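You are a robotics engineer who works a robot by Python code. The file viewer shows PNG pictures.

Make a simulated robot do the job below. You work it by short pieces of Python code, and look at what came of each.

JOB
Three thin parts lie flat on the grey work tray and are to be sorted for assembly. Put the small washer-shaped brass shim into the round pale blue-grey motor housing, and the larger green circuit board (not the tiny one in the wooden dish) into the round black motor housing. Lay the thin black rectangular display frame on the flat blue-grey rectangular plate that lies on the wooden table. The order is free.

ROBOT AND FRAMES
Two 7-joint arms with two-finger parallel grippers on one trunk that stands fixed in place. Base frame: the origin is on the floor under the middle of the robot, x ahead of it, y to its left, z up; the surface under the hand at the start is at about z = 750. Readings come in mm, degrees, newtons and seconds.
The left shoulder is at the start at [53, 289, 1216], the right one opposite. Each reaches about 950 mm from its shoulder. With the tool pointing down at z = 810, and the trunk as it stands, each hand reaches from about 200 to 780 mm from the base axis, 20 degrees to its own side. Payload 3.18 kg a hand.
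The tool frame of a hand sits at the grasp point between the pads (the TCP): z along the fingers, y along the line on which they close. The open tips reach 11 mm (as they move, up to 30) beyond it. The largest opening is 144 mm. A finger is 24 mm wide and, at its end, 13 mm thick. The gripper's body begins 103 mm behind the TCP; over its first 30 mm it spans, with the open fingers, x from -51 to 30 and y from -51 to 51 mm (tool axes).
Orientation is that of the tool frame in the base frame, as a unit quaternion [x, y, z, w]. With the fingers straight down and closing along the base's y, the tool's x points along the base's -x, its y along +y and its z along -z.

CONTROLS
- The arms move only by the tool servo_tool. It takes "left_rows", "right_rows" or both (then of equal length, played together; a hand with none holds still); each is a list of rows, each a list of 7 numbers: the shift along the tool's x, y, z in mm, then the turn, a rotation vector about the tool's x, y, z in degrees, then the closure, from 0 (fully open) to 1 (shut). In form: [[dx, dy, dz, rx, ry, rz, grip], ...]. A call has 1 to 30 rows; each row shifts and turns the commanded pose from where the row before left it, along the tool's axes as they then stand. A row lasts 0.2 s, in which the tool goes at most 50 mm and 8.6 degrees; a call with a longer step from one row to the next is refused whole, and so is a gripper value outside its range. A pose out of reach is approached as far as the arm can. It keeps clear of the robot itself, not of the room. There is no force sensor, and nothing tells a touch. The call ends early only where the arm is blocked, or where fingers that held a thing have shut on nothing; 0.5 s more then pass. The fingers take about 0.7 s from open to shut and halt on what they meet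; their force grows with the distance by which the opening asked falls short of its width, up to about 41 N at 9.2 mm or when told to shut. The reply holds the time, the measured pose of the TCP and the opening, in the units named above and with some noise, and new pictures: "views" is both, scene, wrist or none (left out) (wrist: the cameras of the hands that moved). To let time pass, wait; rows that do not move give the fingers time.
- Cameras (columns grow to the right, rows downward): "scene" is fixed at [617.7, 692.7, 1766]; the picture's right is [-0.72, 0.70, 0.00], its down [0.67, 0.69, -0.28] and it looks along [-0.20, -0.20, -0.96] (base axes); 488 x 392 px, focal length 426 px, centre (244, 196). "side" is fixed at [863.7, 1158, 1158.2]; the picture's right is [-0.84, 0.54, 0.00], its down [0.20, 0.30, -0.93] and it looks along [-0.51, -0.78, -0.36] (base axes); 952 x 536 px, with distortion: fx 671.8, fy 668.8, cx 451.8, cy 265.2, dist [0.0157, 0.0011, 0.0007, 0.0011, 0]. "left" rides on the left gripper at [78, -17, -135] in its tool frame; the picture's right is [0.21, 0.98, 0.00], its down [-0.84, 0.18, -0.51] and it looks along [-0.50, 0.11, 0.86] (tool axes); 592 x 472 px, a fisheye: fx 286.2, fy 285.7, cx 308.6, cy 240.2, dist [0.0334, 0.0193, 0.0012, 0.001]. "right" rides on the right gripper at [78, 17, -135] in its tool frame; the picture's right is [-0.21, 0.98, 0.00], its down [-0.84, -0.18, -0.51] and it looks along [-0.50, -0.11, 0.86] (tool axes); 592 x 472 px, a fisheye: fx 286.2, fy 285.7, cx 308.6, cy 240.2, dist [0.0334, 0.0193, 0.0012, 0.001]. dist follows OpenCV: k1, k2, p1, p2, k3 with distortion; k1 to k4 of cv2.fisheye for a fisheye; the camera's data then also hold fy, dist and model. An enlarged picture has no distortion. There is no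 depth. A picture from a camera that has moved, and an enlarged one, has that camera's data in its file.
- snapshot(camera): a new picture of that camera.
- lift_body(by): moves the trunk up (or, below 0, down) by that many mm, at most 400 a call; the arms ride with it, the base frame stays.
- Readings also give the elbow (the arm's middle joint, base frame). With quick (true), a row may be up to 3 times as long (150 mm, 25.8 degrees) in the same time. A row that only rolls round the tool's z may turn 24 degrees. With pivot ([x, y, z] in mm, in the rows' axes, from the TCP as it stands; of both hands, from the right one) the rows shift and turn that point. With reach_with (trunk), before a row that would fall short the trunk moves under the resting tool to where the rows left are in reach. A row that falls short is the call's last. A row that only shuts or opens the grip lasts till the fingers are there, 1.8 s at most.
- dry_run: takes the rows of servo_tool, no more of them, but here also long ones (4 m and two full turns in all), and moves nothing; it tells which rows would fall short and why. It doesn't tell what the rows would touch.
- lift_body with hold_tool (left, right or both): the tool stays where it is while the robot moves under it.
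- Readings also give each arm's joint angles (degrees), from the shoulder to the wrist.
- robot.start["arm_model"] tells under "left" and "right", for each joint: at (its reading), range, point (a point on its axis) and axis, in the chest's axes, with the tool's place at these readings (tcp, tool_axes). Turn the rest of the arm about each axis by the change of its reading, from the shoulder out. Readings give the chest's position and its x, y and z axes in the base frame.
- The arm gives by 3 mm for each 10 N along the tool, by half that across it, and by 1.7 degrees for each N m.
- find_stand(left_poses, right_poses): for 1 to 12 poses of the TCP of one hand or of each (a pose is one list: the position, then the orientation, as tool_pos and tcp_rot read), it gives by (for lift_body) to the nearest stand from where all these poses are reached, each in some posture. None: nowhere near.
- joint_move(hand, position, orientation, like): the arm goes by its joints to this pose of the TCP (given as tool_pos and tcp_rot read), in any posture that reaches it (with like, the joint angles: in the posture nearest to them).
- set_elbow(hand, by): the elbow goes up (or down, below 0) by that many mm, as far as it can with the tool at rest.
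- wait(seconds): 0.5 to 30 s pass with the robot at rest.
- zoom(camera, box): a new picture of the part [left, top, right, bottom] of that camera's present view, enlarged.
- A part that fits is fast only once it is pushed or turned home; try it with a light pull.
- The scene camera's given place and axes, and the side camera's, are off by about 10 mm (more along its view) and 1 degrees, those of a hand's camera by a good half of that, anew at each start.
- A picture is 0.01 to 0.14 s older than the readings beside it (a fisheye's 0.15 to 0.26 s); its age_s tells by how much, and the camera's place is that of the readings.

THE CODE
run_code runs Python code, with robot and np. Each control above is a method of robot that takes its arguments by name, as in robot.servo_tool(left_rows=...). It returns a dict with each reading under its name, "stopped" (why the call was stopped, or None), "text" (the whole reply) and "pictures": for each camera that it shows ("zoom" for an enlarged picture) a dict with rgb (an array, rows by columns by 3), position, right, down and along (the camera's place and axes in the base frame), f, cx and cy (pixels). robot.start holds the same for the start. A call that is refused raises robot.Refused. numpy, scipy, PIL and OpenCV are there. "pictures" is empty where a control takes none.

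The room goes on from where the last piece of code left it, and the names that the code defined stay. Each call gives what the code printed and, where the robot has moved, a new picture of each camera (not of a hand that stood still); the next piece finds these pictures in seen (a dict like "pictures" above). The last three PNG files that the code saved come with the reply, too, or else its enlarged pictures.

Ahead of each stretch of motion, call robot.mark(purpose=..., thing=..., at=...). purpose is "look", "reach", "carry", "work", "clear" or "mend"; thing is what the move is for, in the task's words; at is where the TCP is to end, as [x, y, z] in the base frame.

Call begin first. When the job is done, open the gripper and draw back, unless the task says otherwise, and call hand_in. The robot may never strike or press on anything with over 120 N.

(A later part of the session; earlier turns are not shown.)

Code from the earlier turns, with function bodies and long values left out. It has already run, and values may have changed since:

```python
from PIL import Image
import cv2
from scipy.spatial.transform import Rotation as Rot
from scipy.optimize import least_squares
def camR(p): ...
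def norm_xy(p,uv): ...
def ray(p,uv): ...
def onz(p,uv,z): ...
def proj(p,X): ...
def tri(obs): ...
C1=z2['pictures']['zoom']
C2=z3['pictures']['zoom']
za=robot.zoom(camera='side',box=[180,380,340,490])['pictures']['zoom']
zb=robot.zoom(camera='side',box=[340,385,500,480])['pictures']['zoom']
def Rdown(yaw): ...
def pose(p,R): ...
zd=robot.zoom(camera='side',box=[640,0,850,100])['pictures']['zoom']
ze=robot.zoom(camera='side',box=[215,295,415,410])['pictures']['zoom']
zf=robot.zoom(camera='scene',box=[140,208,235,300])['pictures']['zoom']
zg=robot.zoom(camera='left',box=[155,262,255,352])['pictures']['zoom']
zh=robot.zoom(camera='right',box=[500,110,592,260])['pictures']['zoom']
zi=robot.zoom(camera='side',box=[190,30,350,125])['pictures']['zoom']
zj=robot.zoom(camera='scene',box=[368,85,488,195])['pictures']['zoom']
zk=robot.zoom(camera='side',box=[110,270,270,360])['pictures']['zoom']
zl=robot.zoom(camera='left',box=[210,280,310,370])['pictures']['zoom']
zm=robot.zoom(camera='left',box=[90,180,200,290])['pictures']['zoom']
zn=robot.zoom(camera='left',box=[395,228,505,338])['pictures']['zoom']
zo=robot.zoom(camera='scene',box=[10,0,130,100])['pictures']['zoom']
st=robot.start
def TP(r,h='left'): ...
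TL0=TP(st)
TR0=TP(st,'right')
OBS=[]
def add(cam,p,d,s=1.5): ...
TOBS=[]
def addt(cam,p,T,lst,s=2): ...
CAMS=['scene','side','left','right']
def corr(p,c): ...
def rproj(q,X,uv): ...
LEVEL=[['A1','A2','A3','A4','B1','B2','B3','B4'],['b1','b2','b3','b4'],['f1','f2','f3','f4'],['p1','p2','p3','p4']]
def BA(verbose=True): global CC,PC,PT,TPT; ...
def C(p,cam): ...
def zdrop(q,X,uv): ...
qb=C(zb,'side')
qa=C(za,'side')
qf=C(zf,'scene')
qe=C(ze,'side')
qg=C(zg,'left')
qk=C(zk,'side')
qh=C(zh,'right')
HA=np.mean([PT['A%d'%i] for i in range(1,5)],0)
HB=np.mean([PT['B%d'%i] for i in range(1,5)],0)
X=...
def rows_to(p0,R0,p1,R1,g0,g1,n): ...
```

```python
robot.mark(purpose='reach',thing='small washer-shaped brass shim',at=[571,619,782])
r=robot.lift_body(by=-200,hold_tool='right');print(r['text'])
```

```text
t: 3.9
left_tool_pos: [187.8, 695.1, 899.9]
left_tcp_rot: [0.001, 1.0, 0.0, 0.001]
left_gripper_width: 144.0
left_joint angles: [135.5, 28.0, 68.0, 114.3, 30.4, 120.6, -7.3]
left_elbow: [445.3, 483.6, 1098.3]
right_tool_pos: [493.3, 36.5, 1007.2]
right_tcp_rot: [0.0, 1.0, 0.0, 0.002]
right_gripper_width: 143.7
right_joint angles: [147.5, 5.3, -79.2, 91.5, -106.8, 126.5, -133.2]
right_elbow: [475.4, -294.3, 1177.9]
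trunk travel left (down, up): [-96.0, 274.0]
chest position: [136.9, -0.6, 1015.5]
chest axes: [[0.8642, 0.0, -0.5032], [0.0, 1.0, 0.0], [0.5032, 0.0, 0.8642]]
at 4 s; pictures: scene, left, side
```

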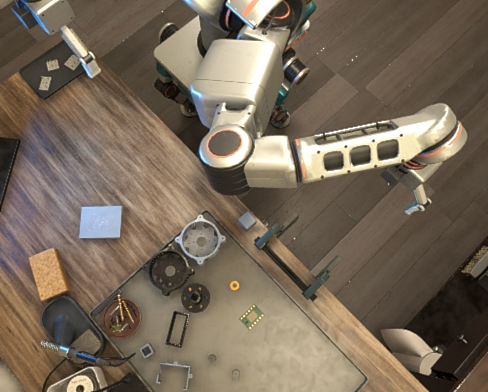

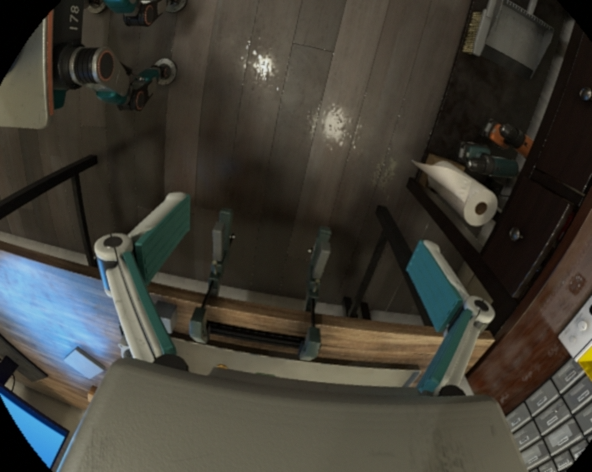

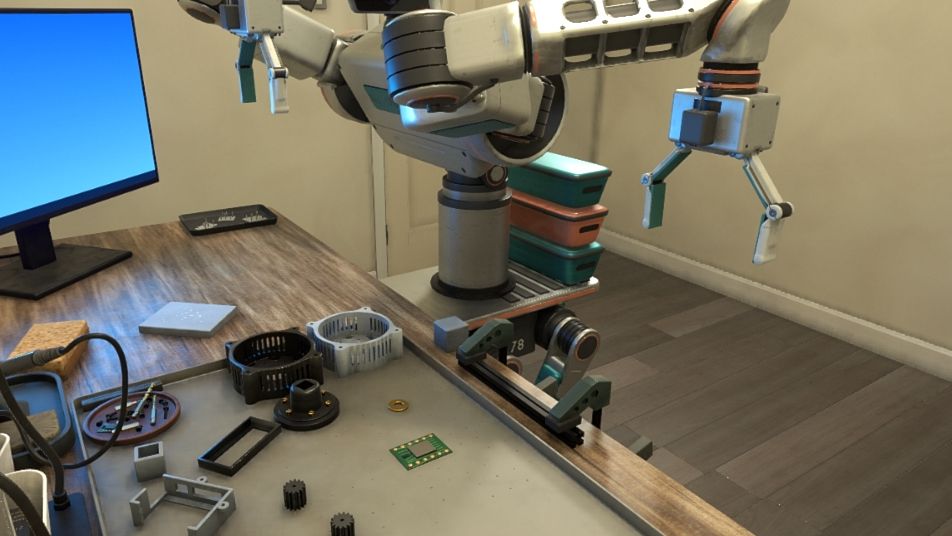

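```python
TL1=TP(r)
zp=robot.zoom(camera='side',box=[620,140,840,270])['pictures']['zoom']
zq=robot.zoom(camera='side',box=[0,310,260,536])['pictures']['zoom']
zr=robot.zoom(camera='scene',box=[30,280,210,392])['pictures']['zoom']
qs=C(st['pictures']['side'],'side');qc=C(st['pictures']['scene'],'scene');ql=C(seen['left'],'left')
print('clamp',tri([(qs,(500,320)),(qc,(277,226))]),tri([(qs,(598,376)),(qc,(326,274))]))
rows=[];p,R=TL1
for pn,yaw in [([570,619,880],0),([570,619,781],0),([557,487,850],0),([590,699,781],0),([659,488,850],0),([659,488,785],0),([733,600,781],34),([733,600,860],34),([704,280,860],-42),([704,280,790],-42)]:
    rows+=rows_to(np.array(p,float),R,pn,Rdown(yaw),.7,.7,2);p,R=pn,Rdown(yaw)
print(robot.dry_run(left_rows=rows)['text'])
```

```text
clamp (array([408.52, 589.81, 801.97]), [np.float64(3.008214712662375), np.float64(3.008214712662333)]) (array([405.04, 747.36, 800.71]), [np.float64(1.3317489996787988), np.float64(1.3317489996787533)])
left hand would fall short: row 6, 7, 10, 11, 17, 18, 19, 20 (row 6: the arm would meet the robot's body; short by 61.0 mm and 0.0 degrees; another posture of the arm reaches the last pose; with reach_with the robot looks for a place from which the rows are in reach)
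at 4 s; pictures: scene, side, 032_zoom.png, 033_zoom.png, 034_zoom.png
```

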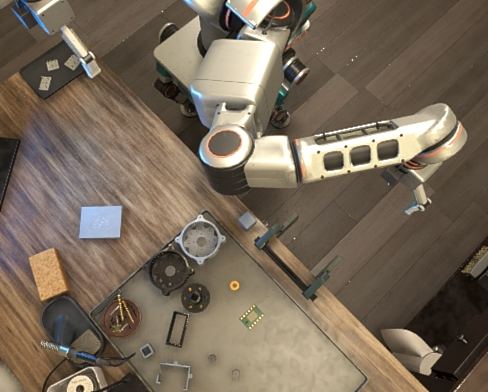

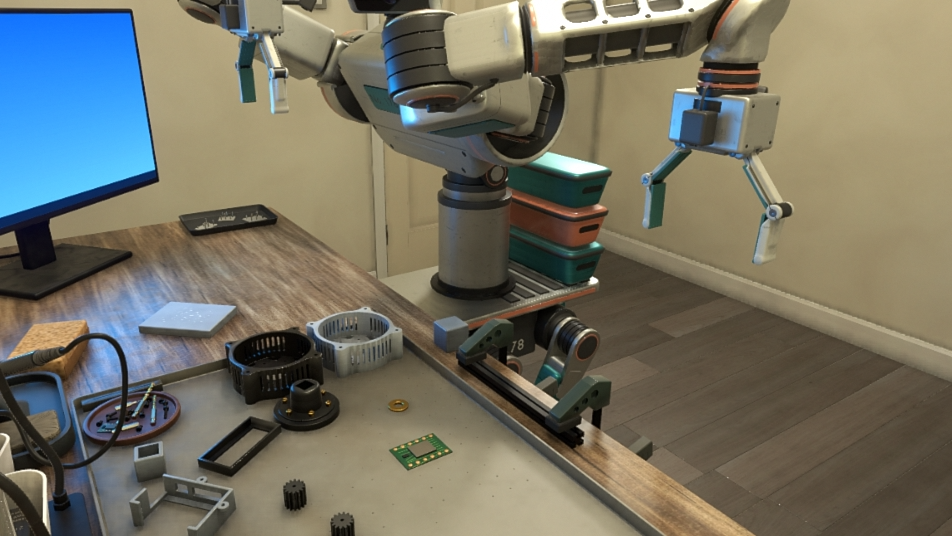

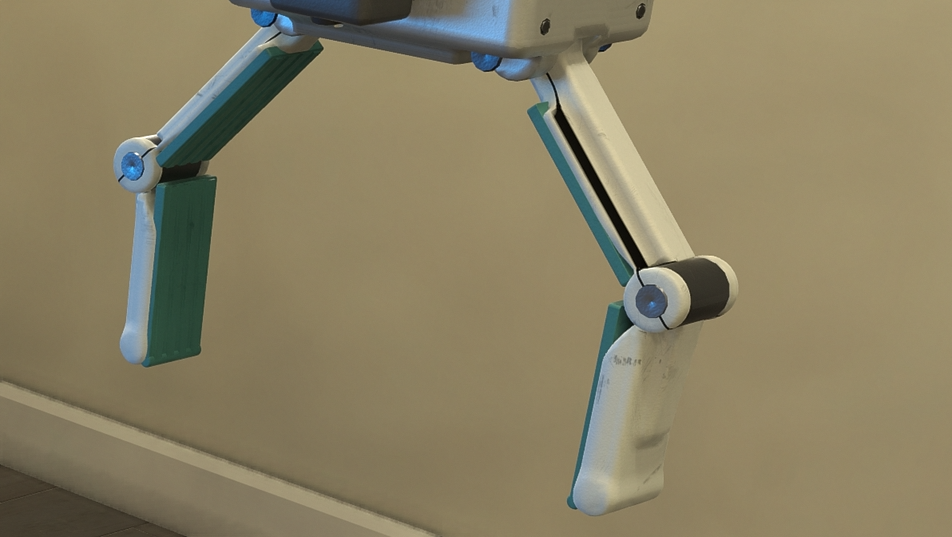

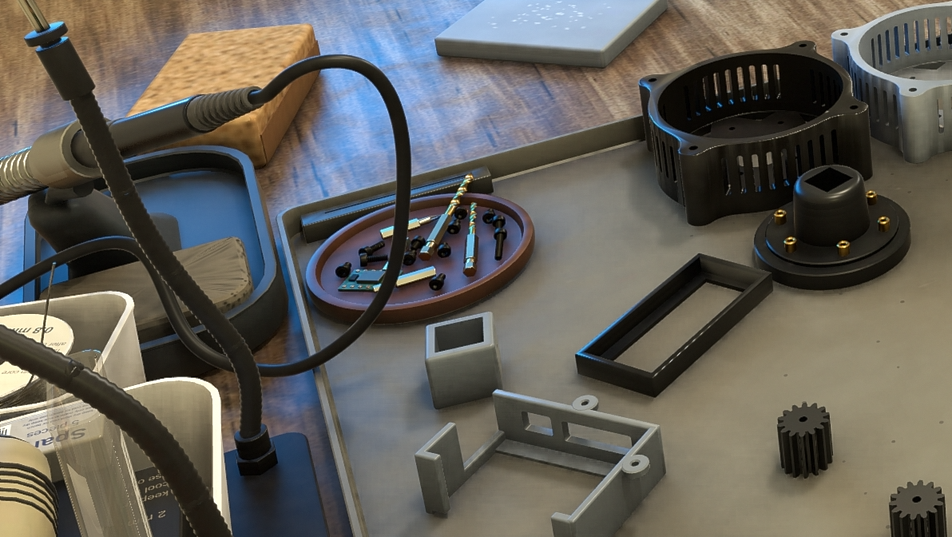

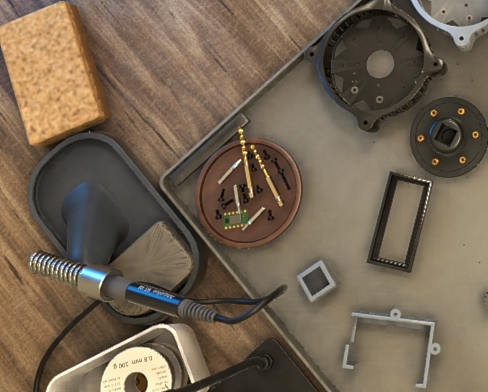

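```python
AM=st['arm_model']['left'];q0=np.array(AM['at']);rng=np.array(AM['range']);AP=np.array(AM['point']);AX=np.array(AM['axis'])
chp=np.array(r['chest position']);chR=np.array(r['chest axes']).T
def fk(q,chp=None,chR=None):
    chp=globals()['chp'] if chp is None else chp;chR=globals()['chR'] if chR is None else chR
    R=np.eye(3);t=np.zeros(3);pts=[]
    for i in range(7):
        pts.append(R@AP[i]+t)
        Ri=cv2.Rodrigues(AX[i]*np.radians(q[i]-q0[i]))[0]
        t=t+R@(AP[i]-Ri@AP[i]);R=R@Ri
    return chp+chR@(R@AM['tcp']+t),chR@R@np.array(AM['tool_axes']).T,np.array(pts)@chR.T+chp
qn=np.array(r['left_joint angles']);print(fk(qn))
def ik(p,R,seed,w=1e-3):
    Rm=R.as_matrix()
    def f(q):
        a,b,_=fk(q);return np.r_[a-p,200*cv2.Rodrigues(Rm.T@b)[0].ravel(),w*(q-seed)]
    s=least_squares(f,np.clip(seed,rng[:,0]+1,rng[:,1]-1),bounds=(rng[:,0],rng[:,1]),max_nfev=60);return s.x,np.linalg.norm(s.fun[:6])
np.set_printoptions(precision=0)
rs=np.random.RandomState(0);sol=[]
for i in range(60):
    q,e=ik(np.array([570,619,850.]),Rdown(0),rs.uniform(rng[:,0],rng[:,1]))
    if e<1: sol.append(q)
for q in sorted(sol,key=lambda q:q[2]): print(q,fk(q)[2][3])
np.set_printoptions(precision=2)
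qp=C(zp,'side')
def ontool(q,uv,T,x):
    o,d=ray(q,uv);o=T[1].inv().apply(o-T[0]);d=T[1].inv().apply(d);return o+d*(x-o[0])/d[0]
for n,uv,x in [('kn',(131,166),-13.8),('kn',(650,301),-13.8),('piv',(263,14),-13.8),('piv',(485,56),-13.8),('tip',(146,366),-12),('tip',(569,507),-12)]: print(n,ontool(qp,uv,TL1,x))
print('cable',tri([(C(zq,'side'),(402,160)),(C(zr,'scene'),(287,288))]))
```

```text
(array([189.72, 694.08, 900.07]), array([[-1., -0.,  0.],
       [-0.,  1., -0.],
       [-0., -0., -1.]]), array([[ 154.18,  215.  , 1005.44],
       [ 154.18,  288.  , 1005.44],
       [ 247.22,  339.23, 1030.89],
       [ 447.98,  484.45, 1097.92],
       [ 377.11,  567.88, 1121.53],
       [ 188.99,  694.19, 1151.01],
       [ 189.14,  694.16, 1096.  ]]))
[ 166.   78. -129.   90.  138. -118.   49.] [ 236.  640. 1061.]
[ 160.   79. -122.   90. -124.  121.  148.] [ 237.  641. 1053.]
[ 109.   80.  -62.   90.  140. -137.   61.] [ 248.  641. 1002.]
[  85.   74.  -31.   90.  146. -154.   74.] [262. 634. 963.]
[  6. 147. -22.  90. -40.  65. 140.] [ 303.  496. 1266.]
[  6. 147. -22.  90. -40.  65. 140.] [ 303.  496. 1266.]
[  6. 146. -21.  90. -41.  66. 141.] [ 300.  500. 1265.]
[ 10. 137. -14.  90. 162. -72.   8.] [ 274.  540. 1242.]
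[ 11. 133. -10.  90. -65.  76. 151.] [ 263.  557. 1227.]
[ 12. 127.  -4.  90. 152. -81.  20.] [ 251.  579. 1204.]
[ 12. 118.   6.  90. 145. -92.  30.] [ 238.  607. 1162.]
[ 12. 117.   8.  90. 144. -94.  32.] [ 237.  611. 1154.]
[   9.  112.   16.   90. -101.  101.  155.] [ 234.  623. 1128.]
[   8.  110.   19.   90. -104.  103.  154.] [ 233.  627. 1118.]
[  -6.  103.   40.   90.  139. -115.   46.] [ 234.  638. 1075.]
[  -6.  103.   41.   90.  139. -115.   46.] [ 234.  638. 1074.]
[ -17.  101.   55.   90.  138. -120.   50.] [ 236.  640. 1056.]
[ 109.    1.   62.   90.   -3. -164.  -11.] [513. 323. 949.]
[110.   1.  63.  90.  31. 160.  24.] [514. 320. 954.]
[ 110.    1.   63.   90.   -9. -159.  -16.] [515. 320. 955.]
[112.  -1.  66.  90.  36. 151.  31.] [517. 313. 969.]
[ 119.   -3.   73.   90.  -37. -136.  -35.] [ 519.  300. 1004.]
[ 120.   -3.   75.   90.  -41. -133.  -38.] [ 519.  297. 1014.]
[122.  -4.  77.  90.  42. 129.  47.] [ 519.  294. 1025.]
[ -38.   99.   80.   90.  138. -126.   54.] [ 240.  642. 1034.]
[125.  -4.  81.  90.  42. 123.  51.] [ 517.  291. 1044.]
[ -41.   99.   83.   90.  138. -127.   55.] [ 241.  642. 1031.]
[142.  -4. 100.  90. -82. -99. -52.] [ 495.  292. 1136.]
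[144.  -4. 103.  90. -86. -95. -52.] [ 490.  295. 1148.]
[155.  -0. 116.  90.  29.  82.  82.] [ 461.  316. 1202.]
[163.   4. 125.  90.  20.  73.  92.] [ 432.  342. 1236.]
kn [-13.8  -87.35 -50.76]
kn [-13.8   85.84 -50.89]
piv [ -13.8   -45.63 -104.21]
piv [ -13.8    27.59 -104.64]
tip [-12.   -74.36  10.52]
tip [-12.    72.59  10.7 ]
cable (array([817.8 , 586.07, 853.26]), [np.float64(1.4962916848774757), np.float64(1.4962916848776404)])
at 4 s; pictures: none, as the robot has not moved
```

```python
def ik_e(p,R,seed,ez):
    Rm=R.as_matrix()
    def f(q):
        a,b,P=fk(q);return np.r_[a-p,200*cv2.Rodrigues(Rm.T@b)[0].ravel(),.05*(P[3][2]-ez)]
    s=least_squares(f,np.clip(seed,rng[:,0]+1,rng[:,1]-1),bounds=(rng[:,0],rng[:,1]),max_nfev=80);return s.x,np.linalg.norm(s.fun[:6])
np.set_printoptions(precision=0)
route=[([570,619,880],0),([570,619,781],0),([545,487,840],0),([545,487,785],0),([590,699,781],0),([659,488,840],0),([659,488,785],0),([733,600,781],34),([733,600,860],34),([704,280,860],-42),([704,280,790],-42)]
for seed in ([140,79,-100,90,138,-118,49],[140,79,-100,90,-124,121,148],[140,79,-100,90,-124,121,-170]):
    q=np.array(seed,float);print('seed',seed)
    for p,y in route:
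        q,e=ik_e(np.array(p,float),Rdown(y),q,1050);print(p,y,q,round(e,1),fk(q)[2][3])
for seed in ([140,79,-100,90,138,-118,49],[140,79,-100,90,-124,121,148]):
    pe=np.array([570,619,900.]);q,e=ik_e(pe,Rdown(0),np.array(seed,float),1040);print('path',q,e)
    for s in np.linspace(0,1,11):
        a,b,P=fk(qn+(q-qn)*s);d=(pe-TL1[0])/np.linalg.norm(pe-TL1[0]);print(a,P[3],P[5],b[:,2]*100,round(np.linalg.norm(np.cross(a-TL1[0],d))))
np.set_printoptions(precision=2)
```

```text
seed [140, 79, -100, 90, 138, -118, 49]
[570, 619, 880] 0 [ 152.   79. -108.   88.  143. -130.   56.] 0.0 [ 243.  640. 1050.]
[570, 619, 781] 0 [ 164.   79. -137.   92.  130. -104.   42.] 0.0 [ 234.  642. 1050.]
[545, 487, 840] 0 [ 153.   78. -113.  111.  139. -118.   72.] 0.0 [ 246.  639. 1050.]
[545, 487, 785] 0 [ 157.   78. -127.  113.  130. -105.   65.] 0.0 [ 244.  639. 1050.]
[590, 699, 781] 0 [ 153.   76. -128.   73.  132. -104.   27.] 0.0 [ 259.  635. 1050.]
[659, 488, 840] 0 [ 135.   63.  -97.   87.  136. -119.   65.] 0.0 [ 343.  598. 1050.]
[659, 488, 785] 0 [ 137.   63. -108.   89.  131. -105.   58.] 0.0 [ 341.  599. 1050.]
[733, 600, 781] 34 [ 133.   52. -113.   51.  136. -103.   64.] 0.0 [ 399.  556. 1050.]
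[733, 600, 860] 34 [ 130.   51.  -89.   48.  133. -125.   75.] 0.0 [ 405.  550. 1050.]
[704, 280, 860] -42 [ 128.   40.  -86.   85.  139. -124.   47.] 0.0 [ 452.  495. 1050.]
[704, 280, 790] -42 [ 130.   40.  -99.   87.  131. -106.   38.] 0.0 [ 448.  500. 1050.]
seed [140, 79, -100, 90, -124, 121, 148]
[570, 619, 880] 0 [ 153.   79. -109.   88. -131.  130.  142.] 0.0 [ 243.  640. 1050.]
[570, 619, 781] 0 [ 164.   79. -137.   92. -116.  104.  156.] 0.0 [ 234.  642. 1050.]
[545, 487, 840] 0 [ 152.   78. -112.  111. -121.  119.  172.] 0.0 [ 247.  639. 1048.]
[545, 487, 785] 0 [ 108.   80.  -72.  113. -130.  120.  172.] 0.4 [248. 641. 996.]
[590, 699, 781] 0 [ 153.   76. -129.   73. -113.  104.  142.] 0.0 [ 259.  635. 1050.]
[659, 488, 840] 0 [ 135.   63.  -97.   87. -124.  119.  164.] 0.0 [ 343.  598. 1050.]
[659, 488, 785] 0 [ 137.   63. -108.   89. -116.  105.  171.] 0.0 [ 341.  599. 1050.]
[733, 600, 781] 34 [ 118.   52.  -79.   51. -137.  118.  172.] 0.4 [ 400.  558. 1000.]
[733, 600, 860] 34 [ 130.   51.  -89.   48. -135.  125.  167.] 0.0 [ 405.  550. 1050.]
[704, 280, 860] -42 [ 128.   40.  -86.   85. -128.  124.  140.] 0.0 [ 452.  496. 1050.]
[704, 280, 790] -42 [ 130.   40.  -99.   87. -116.  106.  150.] 0.0 [ 448.  500. 1050.]
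seed [140, 79, -100, 90, -124, 121, -170]
[570, 619, 880] 0 [ 170.   78. -133.  105. -127.  109. -172.] 100.1 [ 235.  639. 1068.]
[570, 619, 781] 0 [ 170.   77. -147.  104. -122.   95. -172.] 69.5 [ 238.  639. 1064.]
[545, 487, 840] 0 [ 170.   75. -134.  116. -116.  108. -172.] 30.4 [ 247.  633. 1082.]
[545, 487, 785] 0 [ 170.   74. -143.  115. -113.   97. -172.] 15.7 [ 249.  633. 1079.]
[590, 699, 781] 0 [ 167.   77. -147.   95. -125.   88. -172.] 96.7 [ 240.  639. 1059.]
[659, 488, 840] 0 [ 169.   55. -147.   97.  -96.   85. -172.] 33.2 [ 321.  574. 1159.]
[659, 488, 785] 0 [ 163.   55. -147.   96.  -95.   79. -172.] 23.8 [ 336.  575. 1138.]
[733, 600, 781] 34 [ 145.   50. -135.   58.  -91.   90. -172.] 11.6 [ 391.  554. 1089.]
[733, 600, 860] 34 [ 155.   49. -140.   60.  -91.   95. -172.] 21.4 [ 376.  550. 1131.]
[704, 280, 860] -42 [ 167.   32. -141.  106.  -91.   66. -172.] 74.3 [ 392.  462. 1222.]
[704, 280, 790] -42 [ 160.   30. -144.  105.  -91.   59. -172.] 59.9 [ 419.  452. 1196.]
path [ 140.   78.  -91.   87.  147. -140.   63.] 0.0002835907004444822
[190. 694. 900.] [ 448.  484. 1098.] [ 189.  694. 1151.] [   0.   -0. -100.] 1
[  56.  748. 1023.] [ 430.  507. 1103.] [ 165.  670. 1235.] [-44.  31. -85.] 126
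[ -39.  745. 1213.] [ 411.  527. 1107.] [ 163.  631. 1310.] [-80.  45. -39.] 314
[ -45.  670. 1428.] [ 393.  545. 1108.] [ 184.  585. 1370.] [-91.  34.  23.] 533
[  62.  546. 1598.] [ 375.  561. 1107.] [ 228.  542. 1410.] [-66.   1.  75.] 719
[ 259.  425. 1661.] [ 357.  576. 1103.] [ 290.  510. 1427.] [-12. -34.  93.] 801
[ 478.  356. 1593.] [ 339.  590. 1096.] [ 363.  495. 1418.] [ 46. -56.  70.] 746
[ 642.  360. 1424.] [ 320.  604. 1086.] [ 438.  500. 1385.] [ 81. -56.  16.] 577
[ 705.  424. 1216.] [ 299.  616. 1073.] [ 503.  525. 1326.] [ 80. -40. -44.] 357
[ 668.  519. 1031.] [ 277.  628. 1058.] [ 550.  567. 1247.] [ 47. -19. -86.] 153
[570. 619. 900.] [ 252.  638. 1041.] [ 570.  619. 1151.] [   0.   -0. -100.] 0
path [ 141.   78.  -92.   87. -140.  140.  135.] 0.0012623661201307428
[190. 694. 900.] [ 448.  484. 1098.] [ 189.  694. 1151.] [   0.   -0. -100.] 1
[100. 655. 994.] [ 430.  507. 1104.] [ 165.  670. 1236.] [-26.  -6. -96.] 110
[  47.  581. 1093.] [ 411.  527. 1107.] [ 162.  630. 1311.] [-46. -20. -87.] 238
[  45.  487. 1185.] [ 393.  545. 1109.] [ 184.  585. 1370.] [-55. -39. -74.] 368
[ 100.  392. 1255.] [ 375.  561. 1107.] [ 228.  541. 1411.] [-51. -60. -62.] 474
[ 203.  321. 1287.] [ 357.  576. 1103.] [ 290.  509. 1427.] [-35. -75. -56.] 531
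[ 333.  292. 1274.] [ 339.  590. 1096.] [ 363.  494. 1419.] [-12. -81. -58.] 524
[ 460.  315. 1216.] [ 320.  603. 1086.] [ 438.  499. 1385.] [  9. -73. -67.] 449
[ 555.  388. 1122.] [ 299.  616. 1074.] [ 503.  524. 1327.] [ 21. -54. -81.] 319
[ 594.  497. 1010.] [ 277.  628. 1058.] [ 550.  566. 1247.] [ 18. -28. -94.] 159
[570. 619. 900.] [ 251.  638. 1041.] [ 570.  619. 1151.] [   0.   -0. -100.] 0
at 4 s; pictures: none, as the robot has not moved
```

```python
def dry(lst,T=None,n=3):
    rows=[];p,R=T or TL1
    for pn,yaw in lst:
        Rn=Rdown(yaw) if np.isscalar(yaw) else yaw
        rows+=rows_to(np.array(p,float),R,pn,Rn,.7,.7,n);p,R=pn,Rn
    return robot.dry_run(left_rows=rows)['text']
print(dry([([570,619,860],0),([570,619,781],0),([565,600,835],0),([557,487,835],0),([557,487,786],0)],n=6))
print(dry([([733,600,860],34),([733,600,781],34),([733,600,860],34),([704,280,860],-42),([704,280,790],-42)],n=6))
print(dry([([590,699,860],0),([590,699,781],0),([590,699,840],0),([659,488,840],0),([659,488,786],0)],n=6))
def fam(p,R,seed):
    out=[];Rm=R.as_matrix();q=np.array(seed,float)
    for j3 in (70,90,105,120,135,147):
        def f(x):
            qq=np.insert(x,2,j3);a,b,P=fk(qq);return np.r_[a-p,200*cv2.Rodrigues(Rm.T@b)[0].ravel()]
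        s=least_squares(f,np.delete(q,2));q=np.insert(s.x,2,j3);print('   ',q,round(np.linalg.norm(s.fun),1),fk(q)[2][3])
np.set_printoptions(precision=0)
for p,y in [([570,619,781],0),([560,540,825],0),([557,487,835],0),([557,487,786],0),([659,488,840],0),([733,600,781],34),([704,280,830],-42),([704,280,790],-42)]:
    print(p,y);fam(np.array(p,float),Rdown(y),[120,-3,75,90,42,129,47])
np.set_printoptions(precision=2)
```

```text
left hand would fall short: row 22, 23, 24, 25, 26, 27, 28, 29, 30 (row 22: the arm would meet the robot's body; short by 18.0 mm and 0.0 degrees; another posture of the arm reaches the last pose; with reach_with the robot looks for a place from which the rows are in reach)
left hand would fall short: row 21, 22, 23, 24, 25, 26, 27, 28, 29, 30 (row 21: the arm would meet the robot's body; short by 42.0 mm and 10.0 degrees; another posture of the arm reaches the last pose; with reach_with the robot looks for a place from which the rows are in reach)
left hand would fall short: row 24, 25, 26 (row 24: the arm would meet the robot's body; short by 24.0 mm and 0.0 degrees; another posture of the arm reaches the last pose; with reach_with the robot looks for a place from which the rows are in reach)
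[570, 619, 781] 0
    [106.  -2.  70.  92.  50. 141.  41.] 0.0 [511. 303. 928.]
    [124.  -5.  90.  92.  51. 110.  58.] 0.0 [ 519.  285. 1029.]
    [137.  -4. 105.  92.  46.  91.  69.] 0.0 [ 506.  296. 1104.]
    [150.   2. 120.  92.  37.  73.  82.] 0.0 [ 477.  327. 1173.]
    [163.  11. 135.  92.  18.  59. 101.] 0.0 [ 430.  382. 1226.]
    [172.  22. 147.  92.  -6.  52. 122.] 0.0 [ 381.  442. 1248.]
[560, 540, 825] 0
    [112. -15.  70. 104.  39. 141.  39.] 0.0 [512. 224. 967.]
    [130. -18.  90. 104.  44. 111.  58.] 0.0 [ 505.  207. 1066.]
    [143. -16. 105. 104.  42.  92.  70.] 0.0 [ 487.  217. 1139.]
    [156. -11. 120. 104.  36.  76.  83.] 0.0 [ 456.  247. 1207.]
    [169.  -1. 135. 104.  21.  61. 102.] 0.0 [ 411.  303. 1265.]
    [178.  10. 147. 104.  -0.  52. 123.] 0.0 [ 365.  370. 1292.]
[557, 487, 835] 0
    [114. -23.  70. 109.  36. 139.  41.] 0.0 [500. 172. 979.]
    [132. -26.  90. 109.  43. 111.  60.] 0.0 [ 489.  157. 1072.]
    [145. -24. 105. 109.  42.  94.  72.] 0.0 [ 471.  165. 1140.]
    [157. -19. 120. 109.  37.  78.  84.] 0.0 [ 444.  192. 1206.]
    [170. -10. 135. 109.  27.  63. 100.] 0.0 [ 406.  245. 1266.]
    [179.   1. 147. 109.   9.  53. 120.] 0.0 [ 367.  310. 1301.]
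[557, 487, 786] 0
    [107. -23.  70. 111.  44. 138.  43.] 0.0 [493. 171. 937.]
    [125. -26.  90. 111.  50. 110.  60.] 0.0 [ 494.  156. 1032.]
    [138. -25. 105. 111.  50.  93.  70.] 0.0 [ 484.  164. 1102.]
    [151. -20. 120. 111.  46.  76.  81.] 0.0 [ 465.  192. 1172.]
    [163. -10. 135. 111.  36.  59.  96.] 0.0 [ 434.  245. 1237.]
    [172.   1. 147. 111.  18.  47. 116.] 0.0 [ 398.  311. 1277.]
[659, 488, 840] 0
    [116. -18.  70.  87.  42. 139.  59.] 0.0 [509. 204. 988.]
    [130. -20.  90.  87.  43. 115.  75.] 0.0 [ 501.  191. 1064.]
    [140. -19. 105.  87.  40. 100.  84.] 0.0 [ 489.  198. 1120.]
    [151. -15. 120.  87.  33.  87.  95.] 0.0 [ 471.  220. 1174.]
    [160.  -8. 135.  87.  22.  74. 108.] 0.0 [ 447.  260. 1222.]
    [167.   0. 147.  87.   8.  67. 121.] 0.0 [ 424.  306. 1251.]
[733, 600, 781] 34
    [114.   5.  70.  51.  63. 127. 115.] 0.0 [513. 351. 974.]
    [123.   4.  90.  51.  51. 112. 123.] 0.0 [ 515.  343. 1022.]
    [130.   5. 105.  51.  41. 101. 129.] 0.0 [ 511.  347. 1058.]
    [137.   7. 120.  51.  29.  92. 136.] 0.0 [ 502.  361. 1091.]
    [142.  12. 135.  51.  15.  84. 145.] 0.0 [ 488.  384. 1118.]
    [146.  16. 147.  51.   2.  80. 152.] 0.0 [ 475.  407. 1133.]
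[704, 280, 830] -42
    [115. -40.  70.  86.  45. 135.  43.] 0.0 [451.  76. 989.]
    [128. -42.  90.  86.  45. 118.  54.] 0.0 [ 443.   68. 1045.]
    [138. -41. 105.  86.  43. 106.  61.] 0.0 [ 438.   73. 1087.]
    [147. -38. 120.  86.  39.  95.  69.] 0.0 [ 432.   86. 1129.]
    [156. -33. 135.  86.  33.  85.  77.] 0.0 [ 427.  111. 1172.]
    [161. -26. 147.  86.  25.  76.  86.] 0.0 [ 423.  142. 1206.]
[704, 280, 790] -42
    [111. -41.  70.  87.  51. 130.  47.] 0.0 [447.  73. 968.]
    [124. -42.  90.  87.  50. 113.  56.] 0.0 [ 444.   66. 1024.]
    [134. -41. 105.  87.  48. 102.  62.] 0.0 [ 441.   70. 1066.]
    [143. -38. 120.  87.  44.  91.  69.] 0.0 [ 438.   83. 1109.]
    [152. -33. 135.  87.  37.  80.  78.] 0.0 [ 436.  108. 1153.]
    [158. -27. 147.  87.  29.  72.  86.] 0.0 [ 434.  139. 1187.]
at 4 s; pictures: scene, side
```

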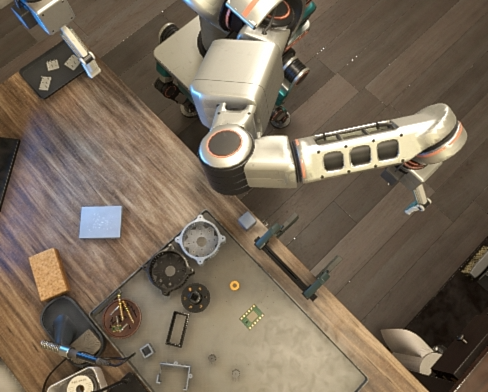

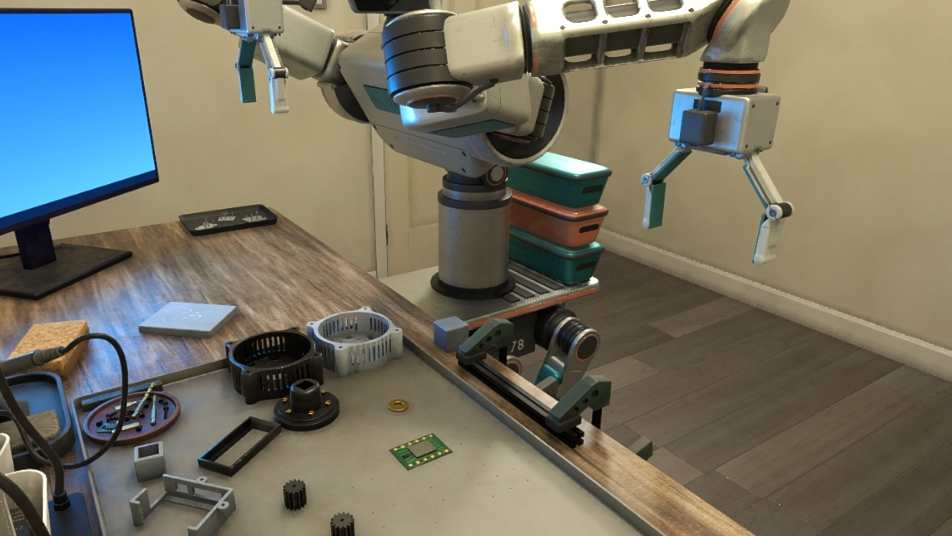

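```python
def ik_j3(p,R,seed,j3):
    Rm=R.as_matrix()
    def f(x):
        a,b,P=fk(np.insert(x,2,j3));return np.r_[a-p,200*cv2.Rodrigues(Rm.T@b)[0].ravel()]
    s=least_squares(f,np.delete(np.array(seed,float),2),max_nfev=60);q=np.insert(s.x,2,j3);q=(q+180)%360-180
    return q,np.linalg.norm(s.fun)
def pathstat(qa,qb):
    F=[fk(qa+(qb-qa)*s) for s in np.linspace(0,1,21)];A=np.array([f[0] for f in F]);d=A[-1]-A[0]
    t=np.clip((A-A[0])@d/(d@d),0,1);dev=np.linalg.norm(A-A[0]-np.outer(t,d),axis=1).max()
    return dev,A[:,2].min(),min(f[2][3][2] for f in F),max(np.degrees(np.arccos(-f[1][2,2])) for f in F)
res=[]
for pe in ([570,619,880],[570,619,850],[600,699,880]):
  for j3 in (-15,-30,-45,-60,-75):
    for lean in (0,15,30):
      for seed in ([100,75,-40,90,146,-150,70],[100,75,-40,90,-140,150,120]):
        az=np.arctan2(pe[1]-288,pe[0]-154);Rl=Rot.from_rotvec(np.radians(lean)*np.array([np.sin(az),-np.cos(az),0]))
        q,e=ik_j3(np.array(pe,float),Rl*Rdown(0),seed,j3)
        if e>1: continue
        for yaw in (0,-45,-90):
            qq=q.copy();qq[6]+=yaw
            if np.all(qq>rng[:,0]) and np.all(qq<rng[:,1]): res.append((pathstat(qn,qq),pe,lean,yaw,qq))
np.set_printoptions(precision=0)
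for x in sorted(res,key=lambda x:x[0][0]):
    if x[3]==0: print(np.array(x[0]),*x[1:])
np.set_printoptions(precision=2)
```

```text
code14:11: RuntimeWarning: invalid value encountered in arccos
  return dev,A[:,2].min(),min(f[2][3][2] for f in F),max(np.degrees(np.arccos(-f[1][2,2])) for f in F)
[449. 880. 954.  nan] [570, 619, 880] 15 0 [  71.   79.  -15.  104. -159.  139.  140.]
[465. 850. 950.  nan] [570, 619, 850] 15 0 [  64.   83.  -15.  105. -149.  127.  150.]
[473. 880. 980.  nan] [570, 619, 880] 15 0 [  82.   83.  -30.  104. -149.  131.  147.]
[474. 880. 989.  nan] [570, 619, 880] 0 0 [ 100.   76.  -45.   88. -162.  155.  123.]
[487. 850. 975.  nan] [570, 619, 850] 15 0 [  77.   86.  -30.  105. -143.  121.  154.]
[488. 850. 984.  nan] [570, 619, 850] 0 0 [  96.   78.  -45.   90. -152.  144.  132.]
[ 493.  880. 1000.   nan] [570, 619, 880] 15 0 [  96.   85.  -45.  104. -145.  127.  150.]
[ 499.  880. 1007.   nan] [570, 619, 880] 0 0 [ 112.   78.  -60.   88. -151.  146.  130.]
[501. 880. 974.  nan] [600, 699, 880] 15 0 [  87.   77.  -30.   86. -160.  134.  129.]
[501. 880. 959.  nan] [600, 699, 880] 30 0 [  59.   91.  -15.  102. -143.  103.  158.]
[506. 850. 995.  nan] [570, 619, 850] 15 0 [  90.   87.  -45.  105. -140.  119.  156.]
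[ 510.  880. 1004.   nan] [570, 619, 880] 30 0 [  89.   94.  -45.  118. -141.  106.  170.]
[ 511.  850. 1000.   nan] [570, 619, 850] 0 0 [ 108.   79.  -60.   90. -145.  137.  137.]
[ 511.  880. 1011.   nan] [570, 619, 880] 15 0 [ 110.   86.  -60.  104. -142.  125.  151.]
[520. 880. 980.  nan] [600, 699, 880] 30 0 [  74.   90.  -30.  102. -143.  104.  158.]
[ 521.  880. 1021.   nan] [570, 619, 880] 0 0 [ 124.   79.  -75.   88. -144.  140.  135.]
[ 521.  880. 1017.   nan] [570, 619, 880] 30 0 [ 105.   93.  -60.  118. -143.  108.  168.]
[ 522.  850. 1009.   nan] [570, 619, 850] 15 0 [ 105.   87.  -60.  105. -139.  118.  156.]
[524. 880. 994.  nan] [600, 699, 880] 15 0 [  98.   80.  -45.   86. -152.  128.  135.]
[ 527.  880. 1017.   nan] [570, 619, 880] 15 0 [ 124.   86.  -75.  104. -141.  123.  153.]
[ 531.  850. 1014.   nan] [570, 619, 850] 0 0 [ 120.   80.  -75.   90. -139.  133.  141.]
[ 532.  880. 1014.   nan] [570, 619, 880] 30 0 [ 121.   93.  -75.  118. -144.  109.  167.]
[ 537.  850. 1013.   nan] [570, 619, 850] 15 0 [ 119.   88.  -75.  105. -138.  117.  157.]
[ 537.  880. 1009.   nan] [600, 699, 880] 0 0 [ 115.   72.  -60.   67. -162.  147.  112.]
[538. 880. 999.  nan] [600, 699, 880] 30 0 [  90.   90.  -45.  102. -144.  104.  157.]
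[ 545.  880. 1007.   nan] [600, 699, 880] 15 0 [ 110.   82.  -60.   86. -147.  124.  138.]
[ 555.  880. 1013.   nan] [600, 699, 880] 30 0 [ 105.   90.  -60.  102. -144.  104.  157.]
[ 561.  880. 1026.   nan] [600, 699, 880] 0 0 [ 125.   73.  -75.   67. -151.  140.  119.]
[ 565.  880. 1018.   nan] [600, 699, 880] 15 0 [ 123.   82.  -75.   86. -143.  121.  140.]
[ 570.  880. 1013.   nan] [600, 699, 880] 30 0 [ 120.   90.  -75.  102. -144.  104.  157.]
[660. 880. 947.  nan] [600, 699, 880] 15 0 [  78.   72.  -15.   86.  120. -146.   54.]
[662. 880. 954.  nan] [570, 619, 880] 15 0 [  71.   79.  -15.  104.  128. -140.   67.]
[662. 880. 959.  nan] [600, 699, 880] 30 0 [  59.   91.  -15.  102.  102. -103.   42.]
[667. 850. 950.  nan] [570, 619, 850] 15 0 [  64.   83.  -15.  105.  121. -127.   60.]
[675. 880. 972.  nan] [570, 619, 880] 30 0 [ 46. 111. -15. 118. 105. -82.  51.]
[689. 880. 980.  nan] [600, 699, 880] 30 0 [  74.   90.  -30.  102.  102. -104.   43.]
[689. 850. 980.  nan] [570, 619, 850] 30 0 [ 65.  99. -30. 119. 100. -93.  55.]
[690. 880. 985.  nan] [570, 619, 880] 30 0 [  72.   96.  -30.  118.  105. -102.   56.]
[691. 880. 980.  nan] [570, 619, 880] 15 0 [  82.   83.  -30.  104.  126. -131.   62.]
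[693. 880. 974.  nan] [600, 699, 880] 15 0 [  87.   77.  -30.   86.  119. -134.   49.]
[694. 850. 975.  nan] [570, 619, 850] 15 0 [  77.   86.  -30.  105.  121. -121.   57.]
[695. 850. 961.  nan] [570, 619, 850] 0 0 [  85.   74.  -30.   90.  146. -155.   75.]
[712. 850. 998.  nan] [570, 619, 850] 30 0 [ 83.  96. -45. 119. 100. -98.  55.]
[ 713.  880. 1004.   nan] [570, 619, 880] 30 0 [  89.   94.  -45.  118.  105. -106.   57.]
[716. 880. 999.  nan] [600, 699, 880] 30 0 [  90.   90.  -45.  102.  102. -104.   43.]
[ 718.  880. 1000.   nan] [570, 619, 880] 15 0 [  96.   85.  -45.  104.  126. -127.   60.]
[721. 850. 995.  nan] [570, 619, 850] 15 0 [  90.   87.  -45.  105.  120. -119.   56.]
[722. 880. 989.  nan] [570, 619, 880] 0 0 [ 100.   76.  -45.   88.  150. -155.   75.]
[723. 880. 994.  nan] [600, 699, 880] 15 0 [  98.   80.  -45.   86.  119. -128.   46.]
[723. 850. 984.  nan] [570, 619, 850] 0 0 [  96.   78.  -45.   90.  141. -144.   66.]
[729. 880. 990.  nan] [600, 699, 880] 0 0 [ 106.   69.  -45.   67.  140. -158.   60.]
[ 735.  850. 1014.   nan] [570, 619, 850] 30 0 [  99.   95.  -60.  119.  100. -101.   56.]
[ 736.  880. 1017.   nan] [570, 619, 880] 30 0 [ 105.   93.  -60.  118.  105. -108.   57.]
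[ 742.  880. 1013.   nan] [600, 699, 880] 30 0 [ 105.   90.  -60.  102.  102. -104.   43.]
[ 744.  880. 1011.   nan] [570, 619, 880] 15 0 [ 110.   86.  -60.  104.  125. -125.   59.]
[ 746.  850. 1009.   nan] [570, 619, 850] 15 0 [ 105.   87.  -60.  105.  120. -118.   56.]
[ 749.  880. 1007.   nan] [570, 619, 880] 0 0 [ 112.   78.  -60.   88.  146. -146.   68.]
[ 751.  850. 1000.   nan] [570, 619, 850] 0 0 [ 108.   79.  -60.   90.  140. -138.   62.]
[ 752.  880. 1007.   nan] [600, 699, 880] 15 0 [ 110.   82.  -60.   86.  119. -124.   44.]
[ 757.  850. 1013.   nan] [570, 619, 850] 30 0 [ 115.   94.  -75.  119.  100. -102.   56.]
[ 757.  880. 1009.   nan] [600, 699, 880] 0 0 [ 115.   72.  -60.   67.  138. -147.   52.]
[ 758.  880. 1014.   nan] [570, 619, 880] 30 0 [ 121.   93.  -75.  118.  106. -109.   57.]
[ 767.  880. 1013.   nan] [600, 699, 880] 30 0 [ 120.   90.  -75.  102.  102. -104.   43.]
[ 769.  880. 1017.   nan] [570, 619, 880] 15 0 [ 124.   86.  -75.  104.  125. -123.   58.]
[ 770.  850. 1013.   nan] [570, 619, 850] 15 0 [ 119.   88.  -75.  105.  120. -117.   55.]
[ 775.  880. 1021.   nan] [570, 619, 880] 0 0 [ 124.   79.  -75.   88.  144. -140.   64.]
[ 777.  850. 1014.   nan] [570, 619, 850] 0 0 [ 120.   80.  -75.   90.  139. -133.   58.]
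[ 779.  880. 1018.   nan] [600, 699, 880] 15 0 [ 123.   82.  -75.   86.  120. -121.   43.]
[ 784.  880. 1026.   nan] [600, 699, 880] 0 0 [ 125.   73.  -75.   67.  137. -140.   47.]
at 4 s; pictures: none, as the robot has not moved
```

```python
def pathstat(qa,qb):
    F=[fk(qa+(qb-qa)*s) for s in np.linspace(0,1,21)];A=np.array([f[0] for f in F]);d=A[-1]-A[0]
    t=np.clip((A-A[0])@d/(d@d),0,1);dev=np.linalg.norm(A-A[0]-np.outer(t,d),axis=1).max()
    return np.array([dev,A[:,2].min(),A[:,0].max(),min(f[2][3][2] for f in F),max(np.degrees(np.arccos(np.clip(-f[1][2,2],-1,1))) for f in F)])
np.set_printoptions(precision=0)
for j3b in (-60,-85):
  qb_,e=ik_j3(np.array([733,600,850.]),Rdown(-146),[120,50,-70,48,-140,130,-15],j3b);print('end',qb_,round(e,1))
  for pa in ([680,620,900],[700,640,900],[720,640,900],[733,610,920],[680,720,900],[640,760,900]):
    qa_,e=ik_j3(np.array(pa,float),Rdown(-80),[125,10,70,50,45,135,0],70);print(pa,qa_,round(e,1),pathstat(qa_,qb_))
np.set_printoptions(precision=2)
print(dry([([720,640,900],-80)],n=15))
qq=C(zq,'side');qr=C(zr,'scene')
print('iron end',tri([(qq,(255,97)),(qr,(213,316))]),'neck base',tri([(qq,(256,440)),(qr,(262,362))]))
Image.fromarray(st['pictures']['right']['rgb'][250:472,400:]).resize((192*5,222*5),Image.LANCZOS).save('r.png')
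```

```text
end [ 117.   49.  -60.   48. -164.  139.  -24.] 0.0
[680, 620, 900] [125.   5.  70.  60.  42. 140. -18.] 0.0 [ 544.  850.  767. 1005.  107.]
[700, 640, 900] [126.  11.  70.  48.  46. 138. -10.] 0.0 [ 547.  850.  766. 1005.  113.]
[720, 640, 900] [127.  14.  70.  38.  49. 136.  -3.] 0.0 [ 546.  850.  765. 1005.  118.]
[733, 610, 920] [129.  11.  70.  38.  46. 138.  -2.] 0.0 [ 532.  850.  766. 1005.  117.]
[680, 720, 900] [130.  27.  70.  26.  51. 132.  -2.] 0.0 [ 542.  850.  762. 1005.  124.]
[640, 760, 900] [130.  30.  70.  30.  50. 133.  -9.] 0.0 [ 547.  850.  761. 1005.  122.]
end [ 127.   51.  -85.   48. -138.  126.  -13.] 0.0
[680, 620, 900] [125.   5.  70.  60.  42. 140. -18.] 0.0 [ 596.  850.  769. 1040.  106.]
[700, 640, 900] [126.  11.  70.  48.  46. 138. -10.] 0.0 [ 598.  850.  769. 1040.  112.]
[720, 640, 900] [127.  14.  70.  38.  49. 136.  -3.] 0.0 [ 596.  850.  770. 1040.  117.]
[733, 610, 920] [129.  11.  70.  38.  46. 138.  -2.] 0.0 [ 583.  850.  770. 1040.  116.]
[680, 720, 900] [130.  27.  70.  26.  51. 132.  -2.] 0.0 [ 591.  850.  768. 1040.  123.]
[640, 760, 900] [130.  30.  70.  30.  50. 133.  -9.] 0.0 [ 596.  850.  767. 1040.  122.]
every row is in reach
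iron end (array([860.29, 567.67, 883.52]), [np.float64(0.670880098545045), np.float64(0.6708800985450576)]) neck base (array([883.65, 606.5 , 771.46]), [np.float64(0.5847309685728633), np.float64(0.5847309685729594)])
at 4 s; pictures: scene, side, r.png
```

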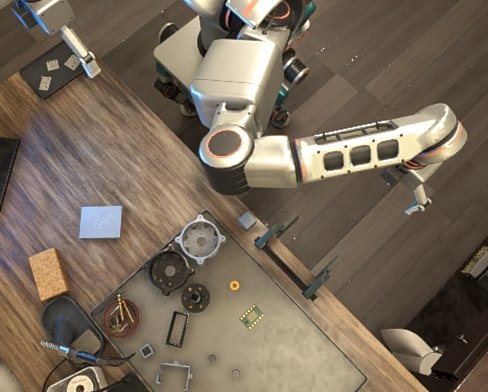

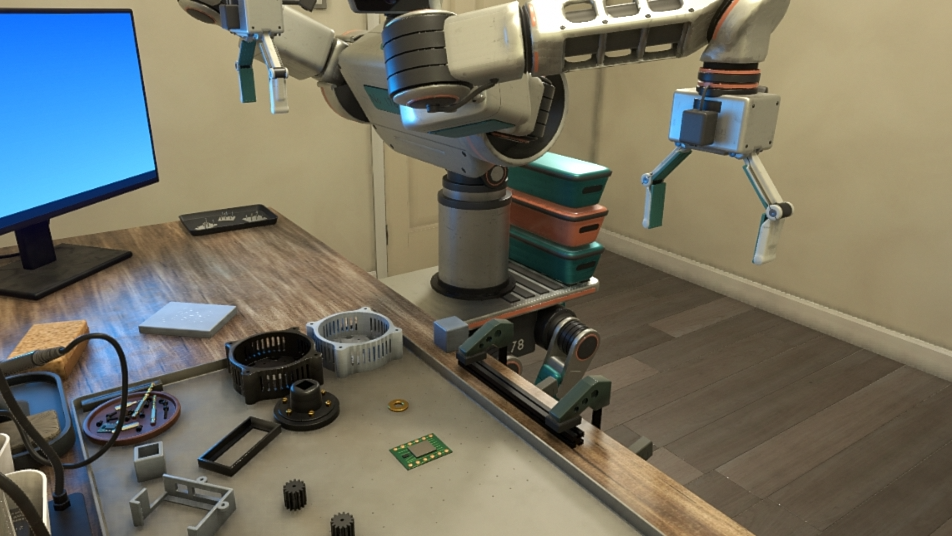

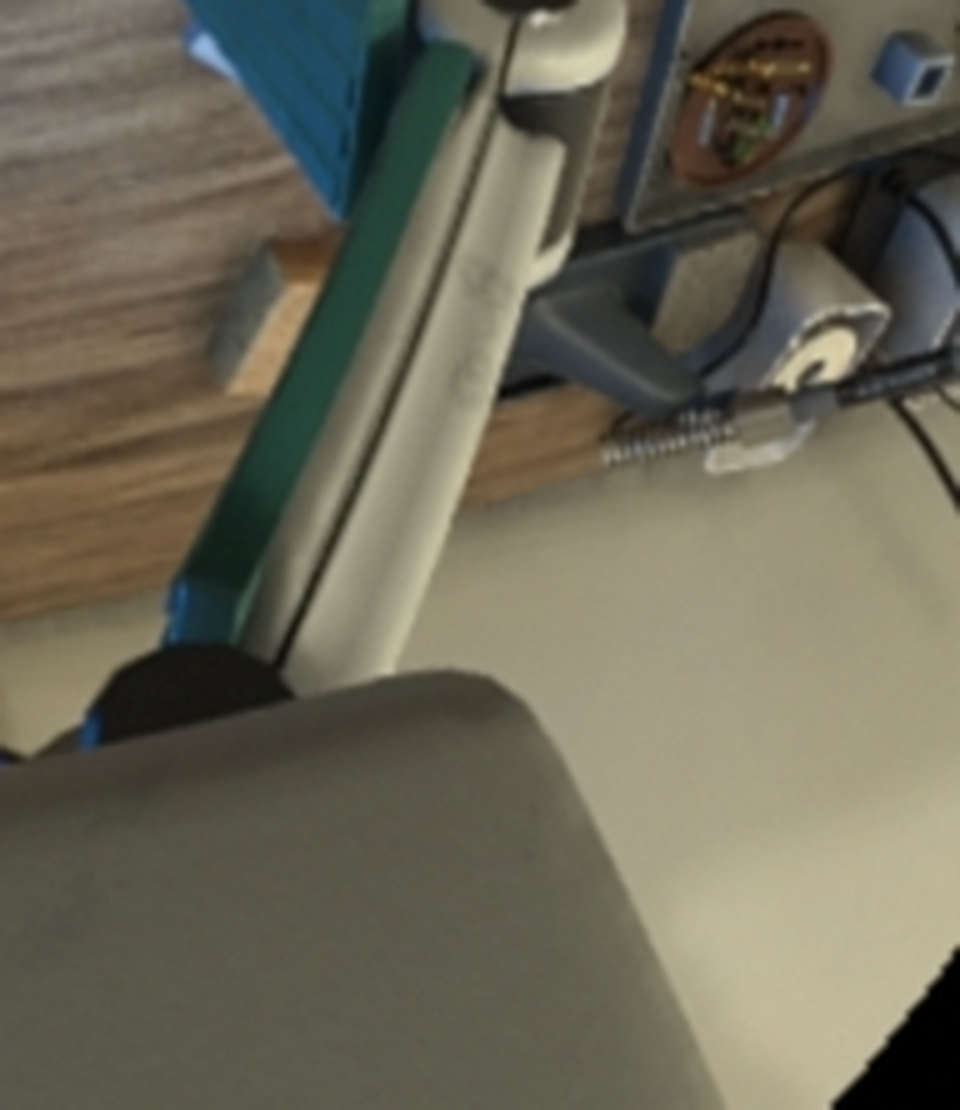

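```python
chp0,chR0=chp.copy(),chR.copy()
def trunk(l):
    a=np.radians(.85+(-l/200)*29.35);return np.array([29.5+213.4*np.sin(a),0,1216+l]),Rot.from_euler('y',a).as_matrix()
np.set_printoptions(precision=0)
for l in (-110,-80,-50):
    chp,chR=trunk(l);print('lift',l)
    for p,y in [([733,600,783+l+200],34),([704,280,850],-42),([704,280,790],-42),([570,619,781],0),([545,487,835],0),([545,487,786],0),([590,699,781],0),([659,488,835],0)]:
        o=[];q=[100,-3,70,70,50,129,47]
        for j3 in (70,50,30,15):
            q,e=ik_j3(np.array(p,float),Rdown(y),q,j3);o.append('%s%s'%(q[[1,2,3,4,5,6]],'' if e<1 else '!'))
        print('  ',p,*o)
chp,chR=chp0,chR0
np.set_printoptions(precision=2)
```

```text
lift -110
   [733, 600, 873] [ 15.  70.  26.  69. 119. 134.] [ 17.  50.  26.  87. 126. 133.] [ 21.  30.  26. 105. 131. 133.] [ 24.  15.  26. 120. 133. 136.]
   [704, 280, 850] [-35.  70.  75.  59. 125.  57.] [-30.  50.  75.  61. 144.  48.] [-21.  30.  76.  46. 180.  23.]! [ -15.   15.   77.   61. -180.   33.]!
   [704, 280, 790] [-35.  70.  74.  67. 118.  62.] [-30.  50.  74.  71. 134.  57.] [-21.  30.  74.  74. 155.  49.] [ -12.   15.   74.   68. -180.   35.]!
   [570, 619, 781] [ -1.  70.  82.  69. 132.  59.] [  7.  50.  82.  66. 165.  44.] [  21.   30.   82.   85. -180.   51.]! [  37.   15.   84.  118. -180.   72.]!
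   [545, 487, 835] [-22.  70. 105.  54. 135.  52.] [-16.  50. 106.  28. 180.  21.]! [-12.  30. 112.  41. 180.  35.]! [  42.   15.  113.  144. -180.  100.]!
   [545, 487, 786] [-22.  70. 104.  62. 132.  57.] [-14.  50. 104.  37. 180.  25.]! [ -8.  30. 109.  53. 180.  42.]! [  34.   15.  110.  132. -180.   93.]!
   [590, 699, 781] [ 13.  70.  61.  76. 125.  68.] [ 20.  50.  61.  89. 144.  65.] [ 30.  30.  61. 108. 156.  70.] [ 39.  15.  61. 133. 153.  84.]
   [659, 488, 835] [-15.  70.  78.  61. 128.  75.] [ -8.  50.  78.  60. 155.  62.] [  0.  30.  79.  58. 180.  52.]! [  13.   15.   77.   85. -180.   68.]!
lift -80
   [733, 600, 903] [ 21.  70.  10.  73. 113. 146.]! [ 22.  50.  10.  92. 116. 145.]! [ 24.  30.  10. 111. 117. 146.]! [ 25.  15.  10. 126. 118. 147.]!
   [704, 280, 850] [-33.  70.  70.  64. 120.  63.] [-28.  50.  70.  69. 137.  56.] [-19.  30.  70.  71. 158.  47.] [ -11.   15.   70.   68. -180.   36.]!
   [704, 280, 790] [-32.  70.  68.  71. 113.  68.] [-27.  50.  68.  78. 128.  64.] [-19.  30.  68.  86. 143.  62.] [-10.  15.  68.  95. 154.  62.]
   [570, 619, 781] [ -0.  70.  77.  76. 127.  66.] [  8.  50.  77.  82. 151.  60.] [  21.   30.   77.   85. -180.   52.]! [ 33.  15.  77. 123. 166.  81.]
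   [545, 487, 835] [-22.  70. 101.  60. 132.  58.] [-14.  50. 101.  35. 180.  25.]! [ -8.  30. 106.  50. 180.  42.]! [  34.   15.  109.  132. -180.   92.]!
   [545, 487, 786] [-21.  70. 100.  69. 128.  63.] [-13.  50. 100.  61. 161.  48.] [ -4.  30. 103.  63. 180.  48.]! [  25.   15.  104.  117. -180.   84.]!
   [590, 699, 781] [ 15.  70.  55.  82. 119.  76.] [ 20.  50.  55.  98. 134.  76.] [ 29.  30.  55. 119. 141.  82.] [ 37.  15.  55. 140. 140.  93.]
   [659, 488, 835] [-14.  70.  73.  67. 124.  82.] [ -7.  50.  73.  71. 146.  74.] [   3.   30.   73.   64. -180.   55.]! [ 13.  15.  72.  86. 180.  68.]!
lift -50
   [733, 600, 933] [ 21.  70.  10.  74. 110. 148.]! [ 22.  50.  10.  94. 113. 148.]! [ 23.  30.  10. 113. 114. 148.]! [ 24.  15.  10. 128. 115. 149.]!
   [704, 280, 850] [-30.  70.  64.  69. 116.  68.] [-25.  50.  64.  76. 130.  64.] [-17.  30.  64.  85. 146.  61.] [-10.  15.  64.  93. 156.  61.]
   [704, 280, 790] [-28.  70.  61.  76. 109.  74.] [-24.  50.  61.  85. 121.  72.] [-16.  30.  61.  96. 133.  72.] [ -9.  15.  61. 108. 140.  75.]
   [570, 619, 781] [  1.  70.  71.  82. 122.  73.] [  8.  50.  71.  92. 140.  72.] [ 20.  30.  71. 110. 152.  79.] [ 31.  15.  71. 135. 150.  94.]
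   [545, 487, 835] [-21.  70.  97.  66. 128.  64.] [-13.  50.  97.  58. 161.  48.] [ -4.  30. 100.  60. 180.  48.]! [  25.   15.  103.  117. -180.   83.]!
   [545, 487, 786] [-20.  70.  95.  75. 124.  70.] [-12.  50.  95.  74. 150.  62.] [   0.   30.   96.   70. -180.   53.]! [  18.   15.   97.  104. -180.   76.]!
   [590, 699, 781] [ 17.  70.  47.  88. 113.  84.] [ 22.  50.  47. 105. 123.  86.] [ 29.  30.  47. 126. 129.  92.] [ 35.  15.  47. 145. 128. 100.]
   [659, 488, 835] [-11.  70.  67.  72. 120.  88.] [ -6.  50.  67.  81. 137.  84.] [  4.  30.  67.  90. 155.  82.] [ 13.  15.  67. 103. 163.  85.]
at 4 s; pictures: none, as the robot has not moved
```

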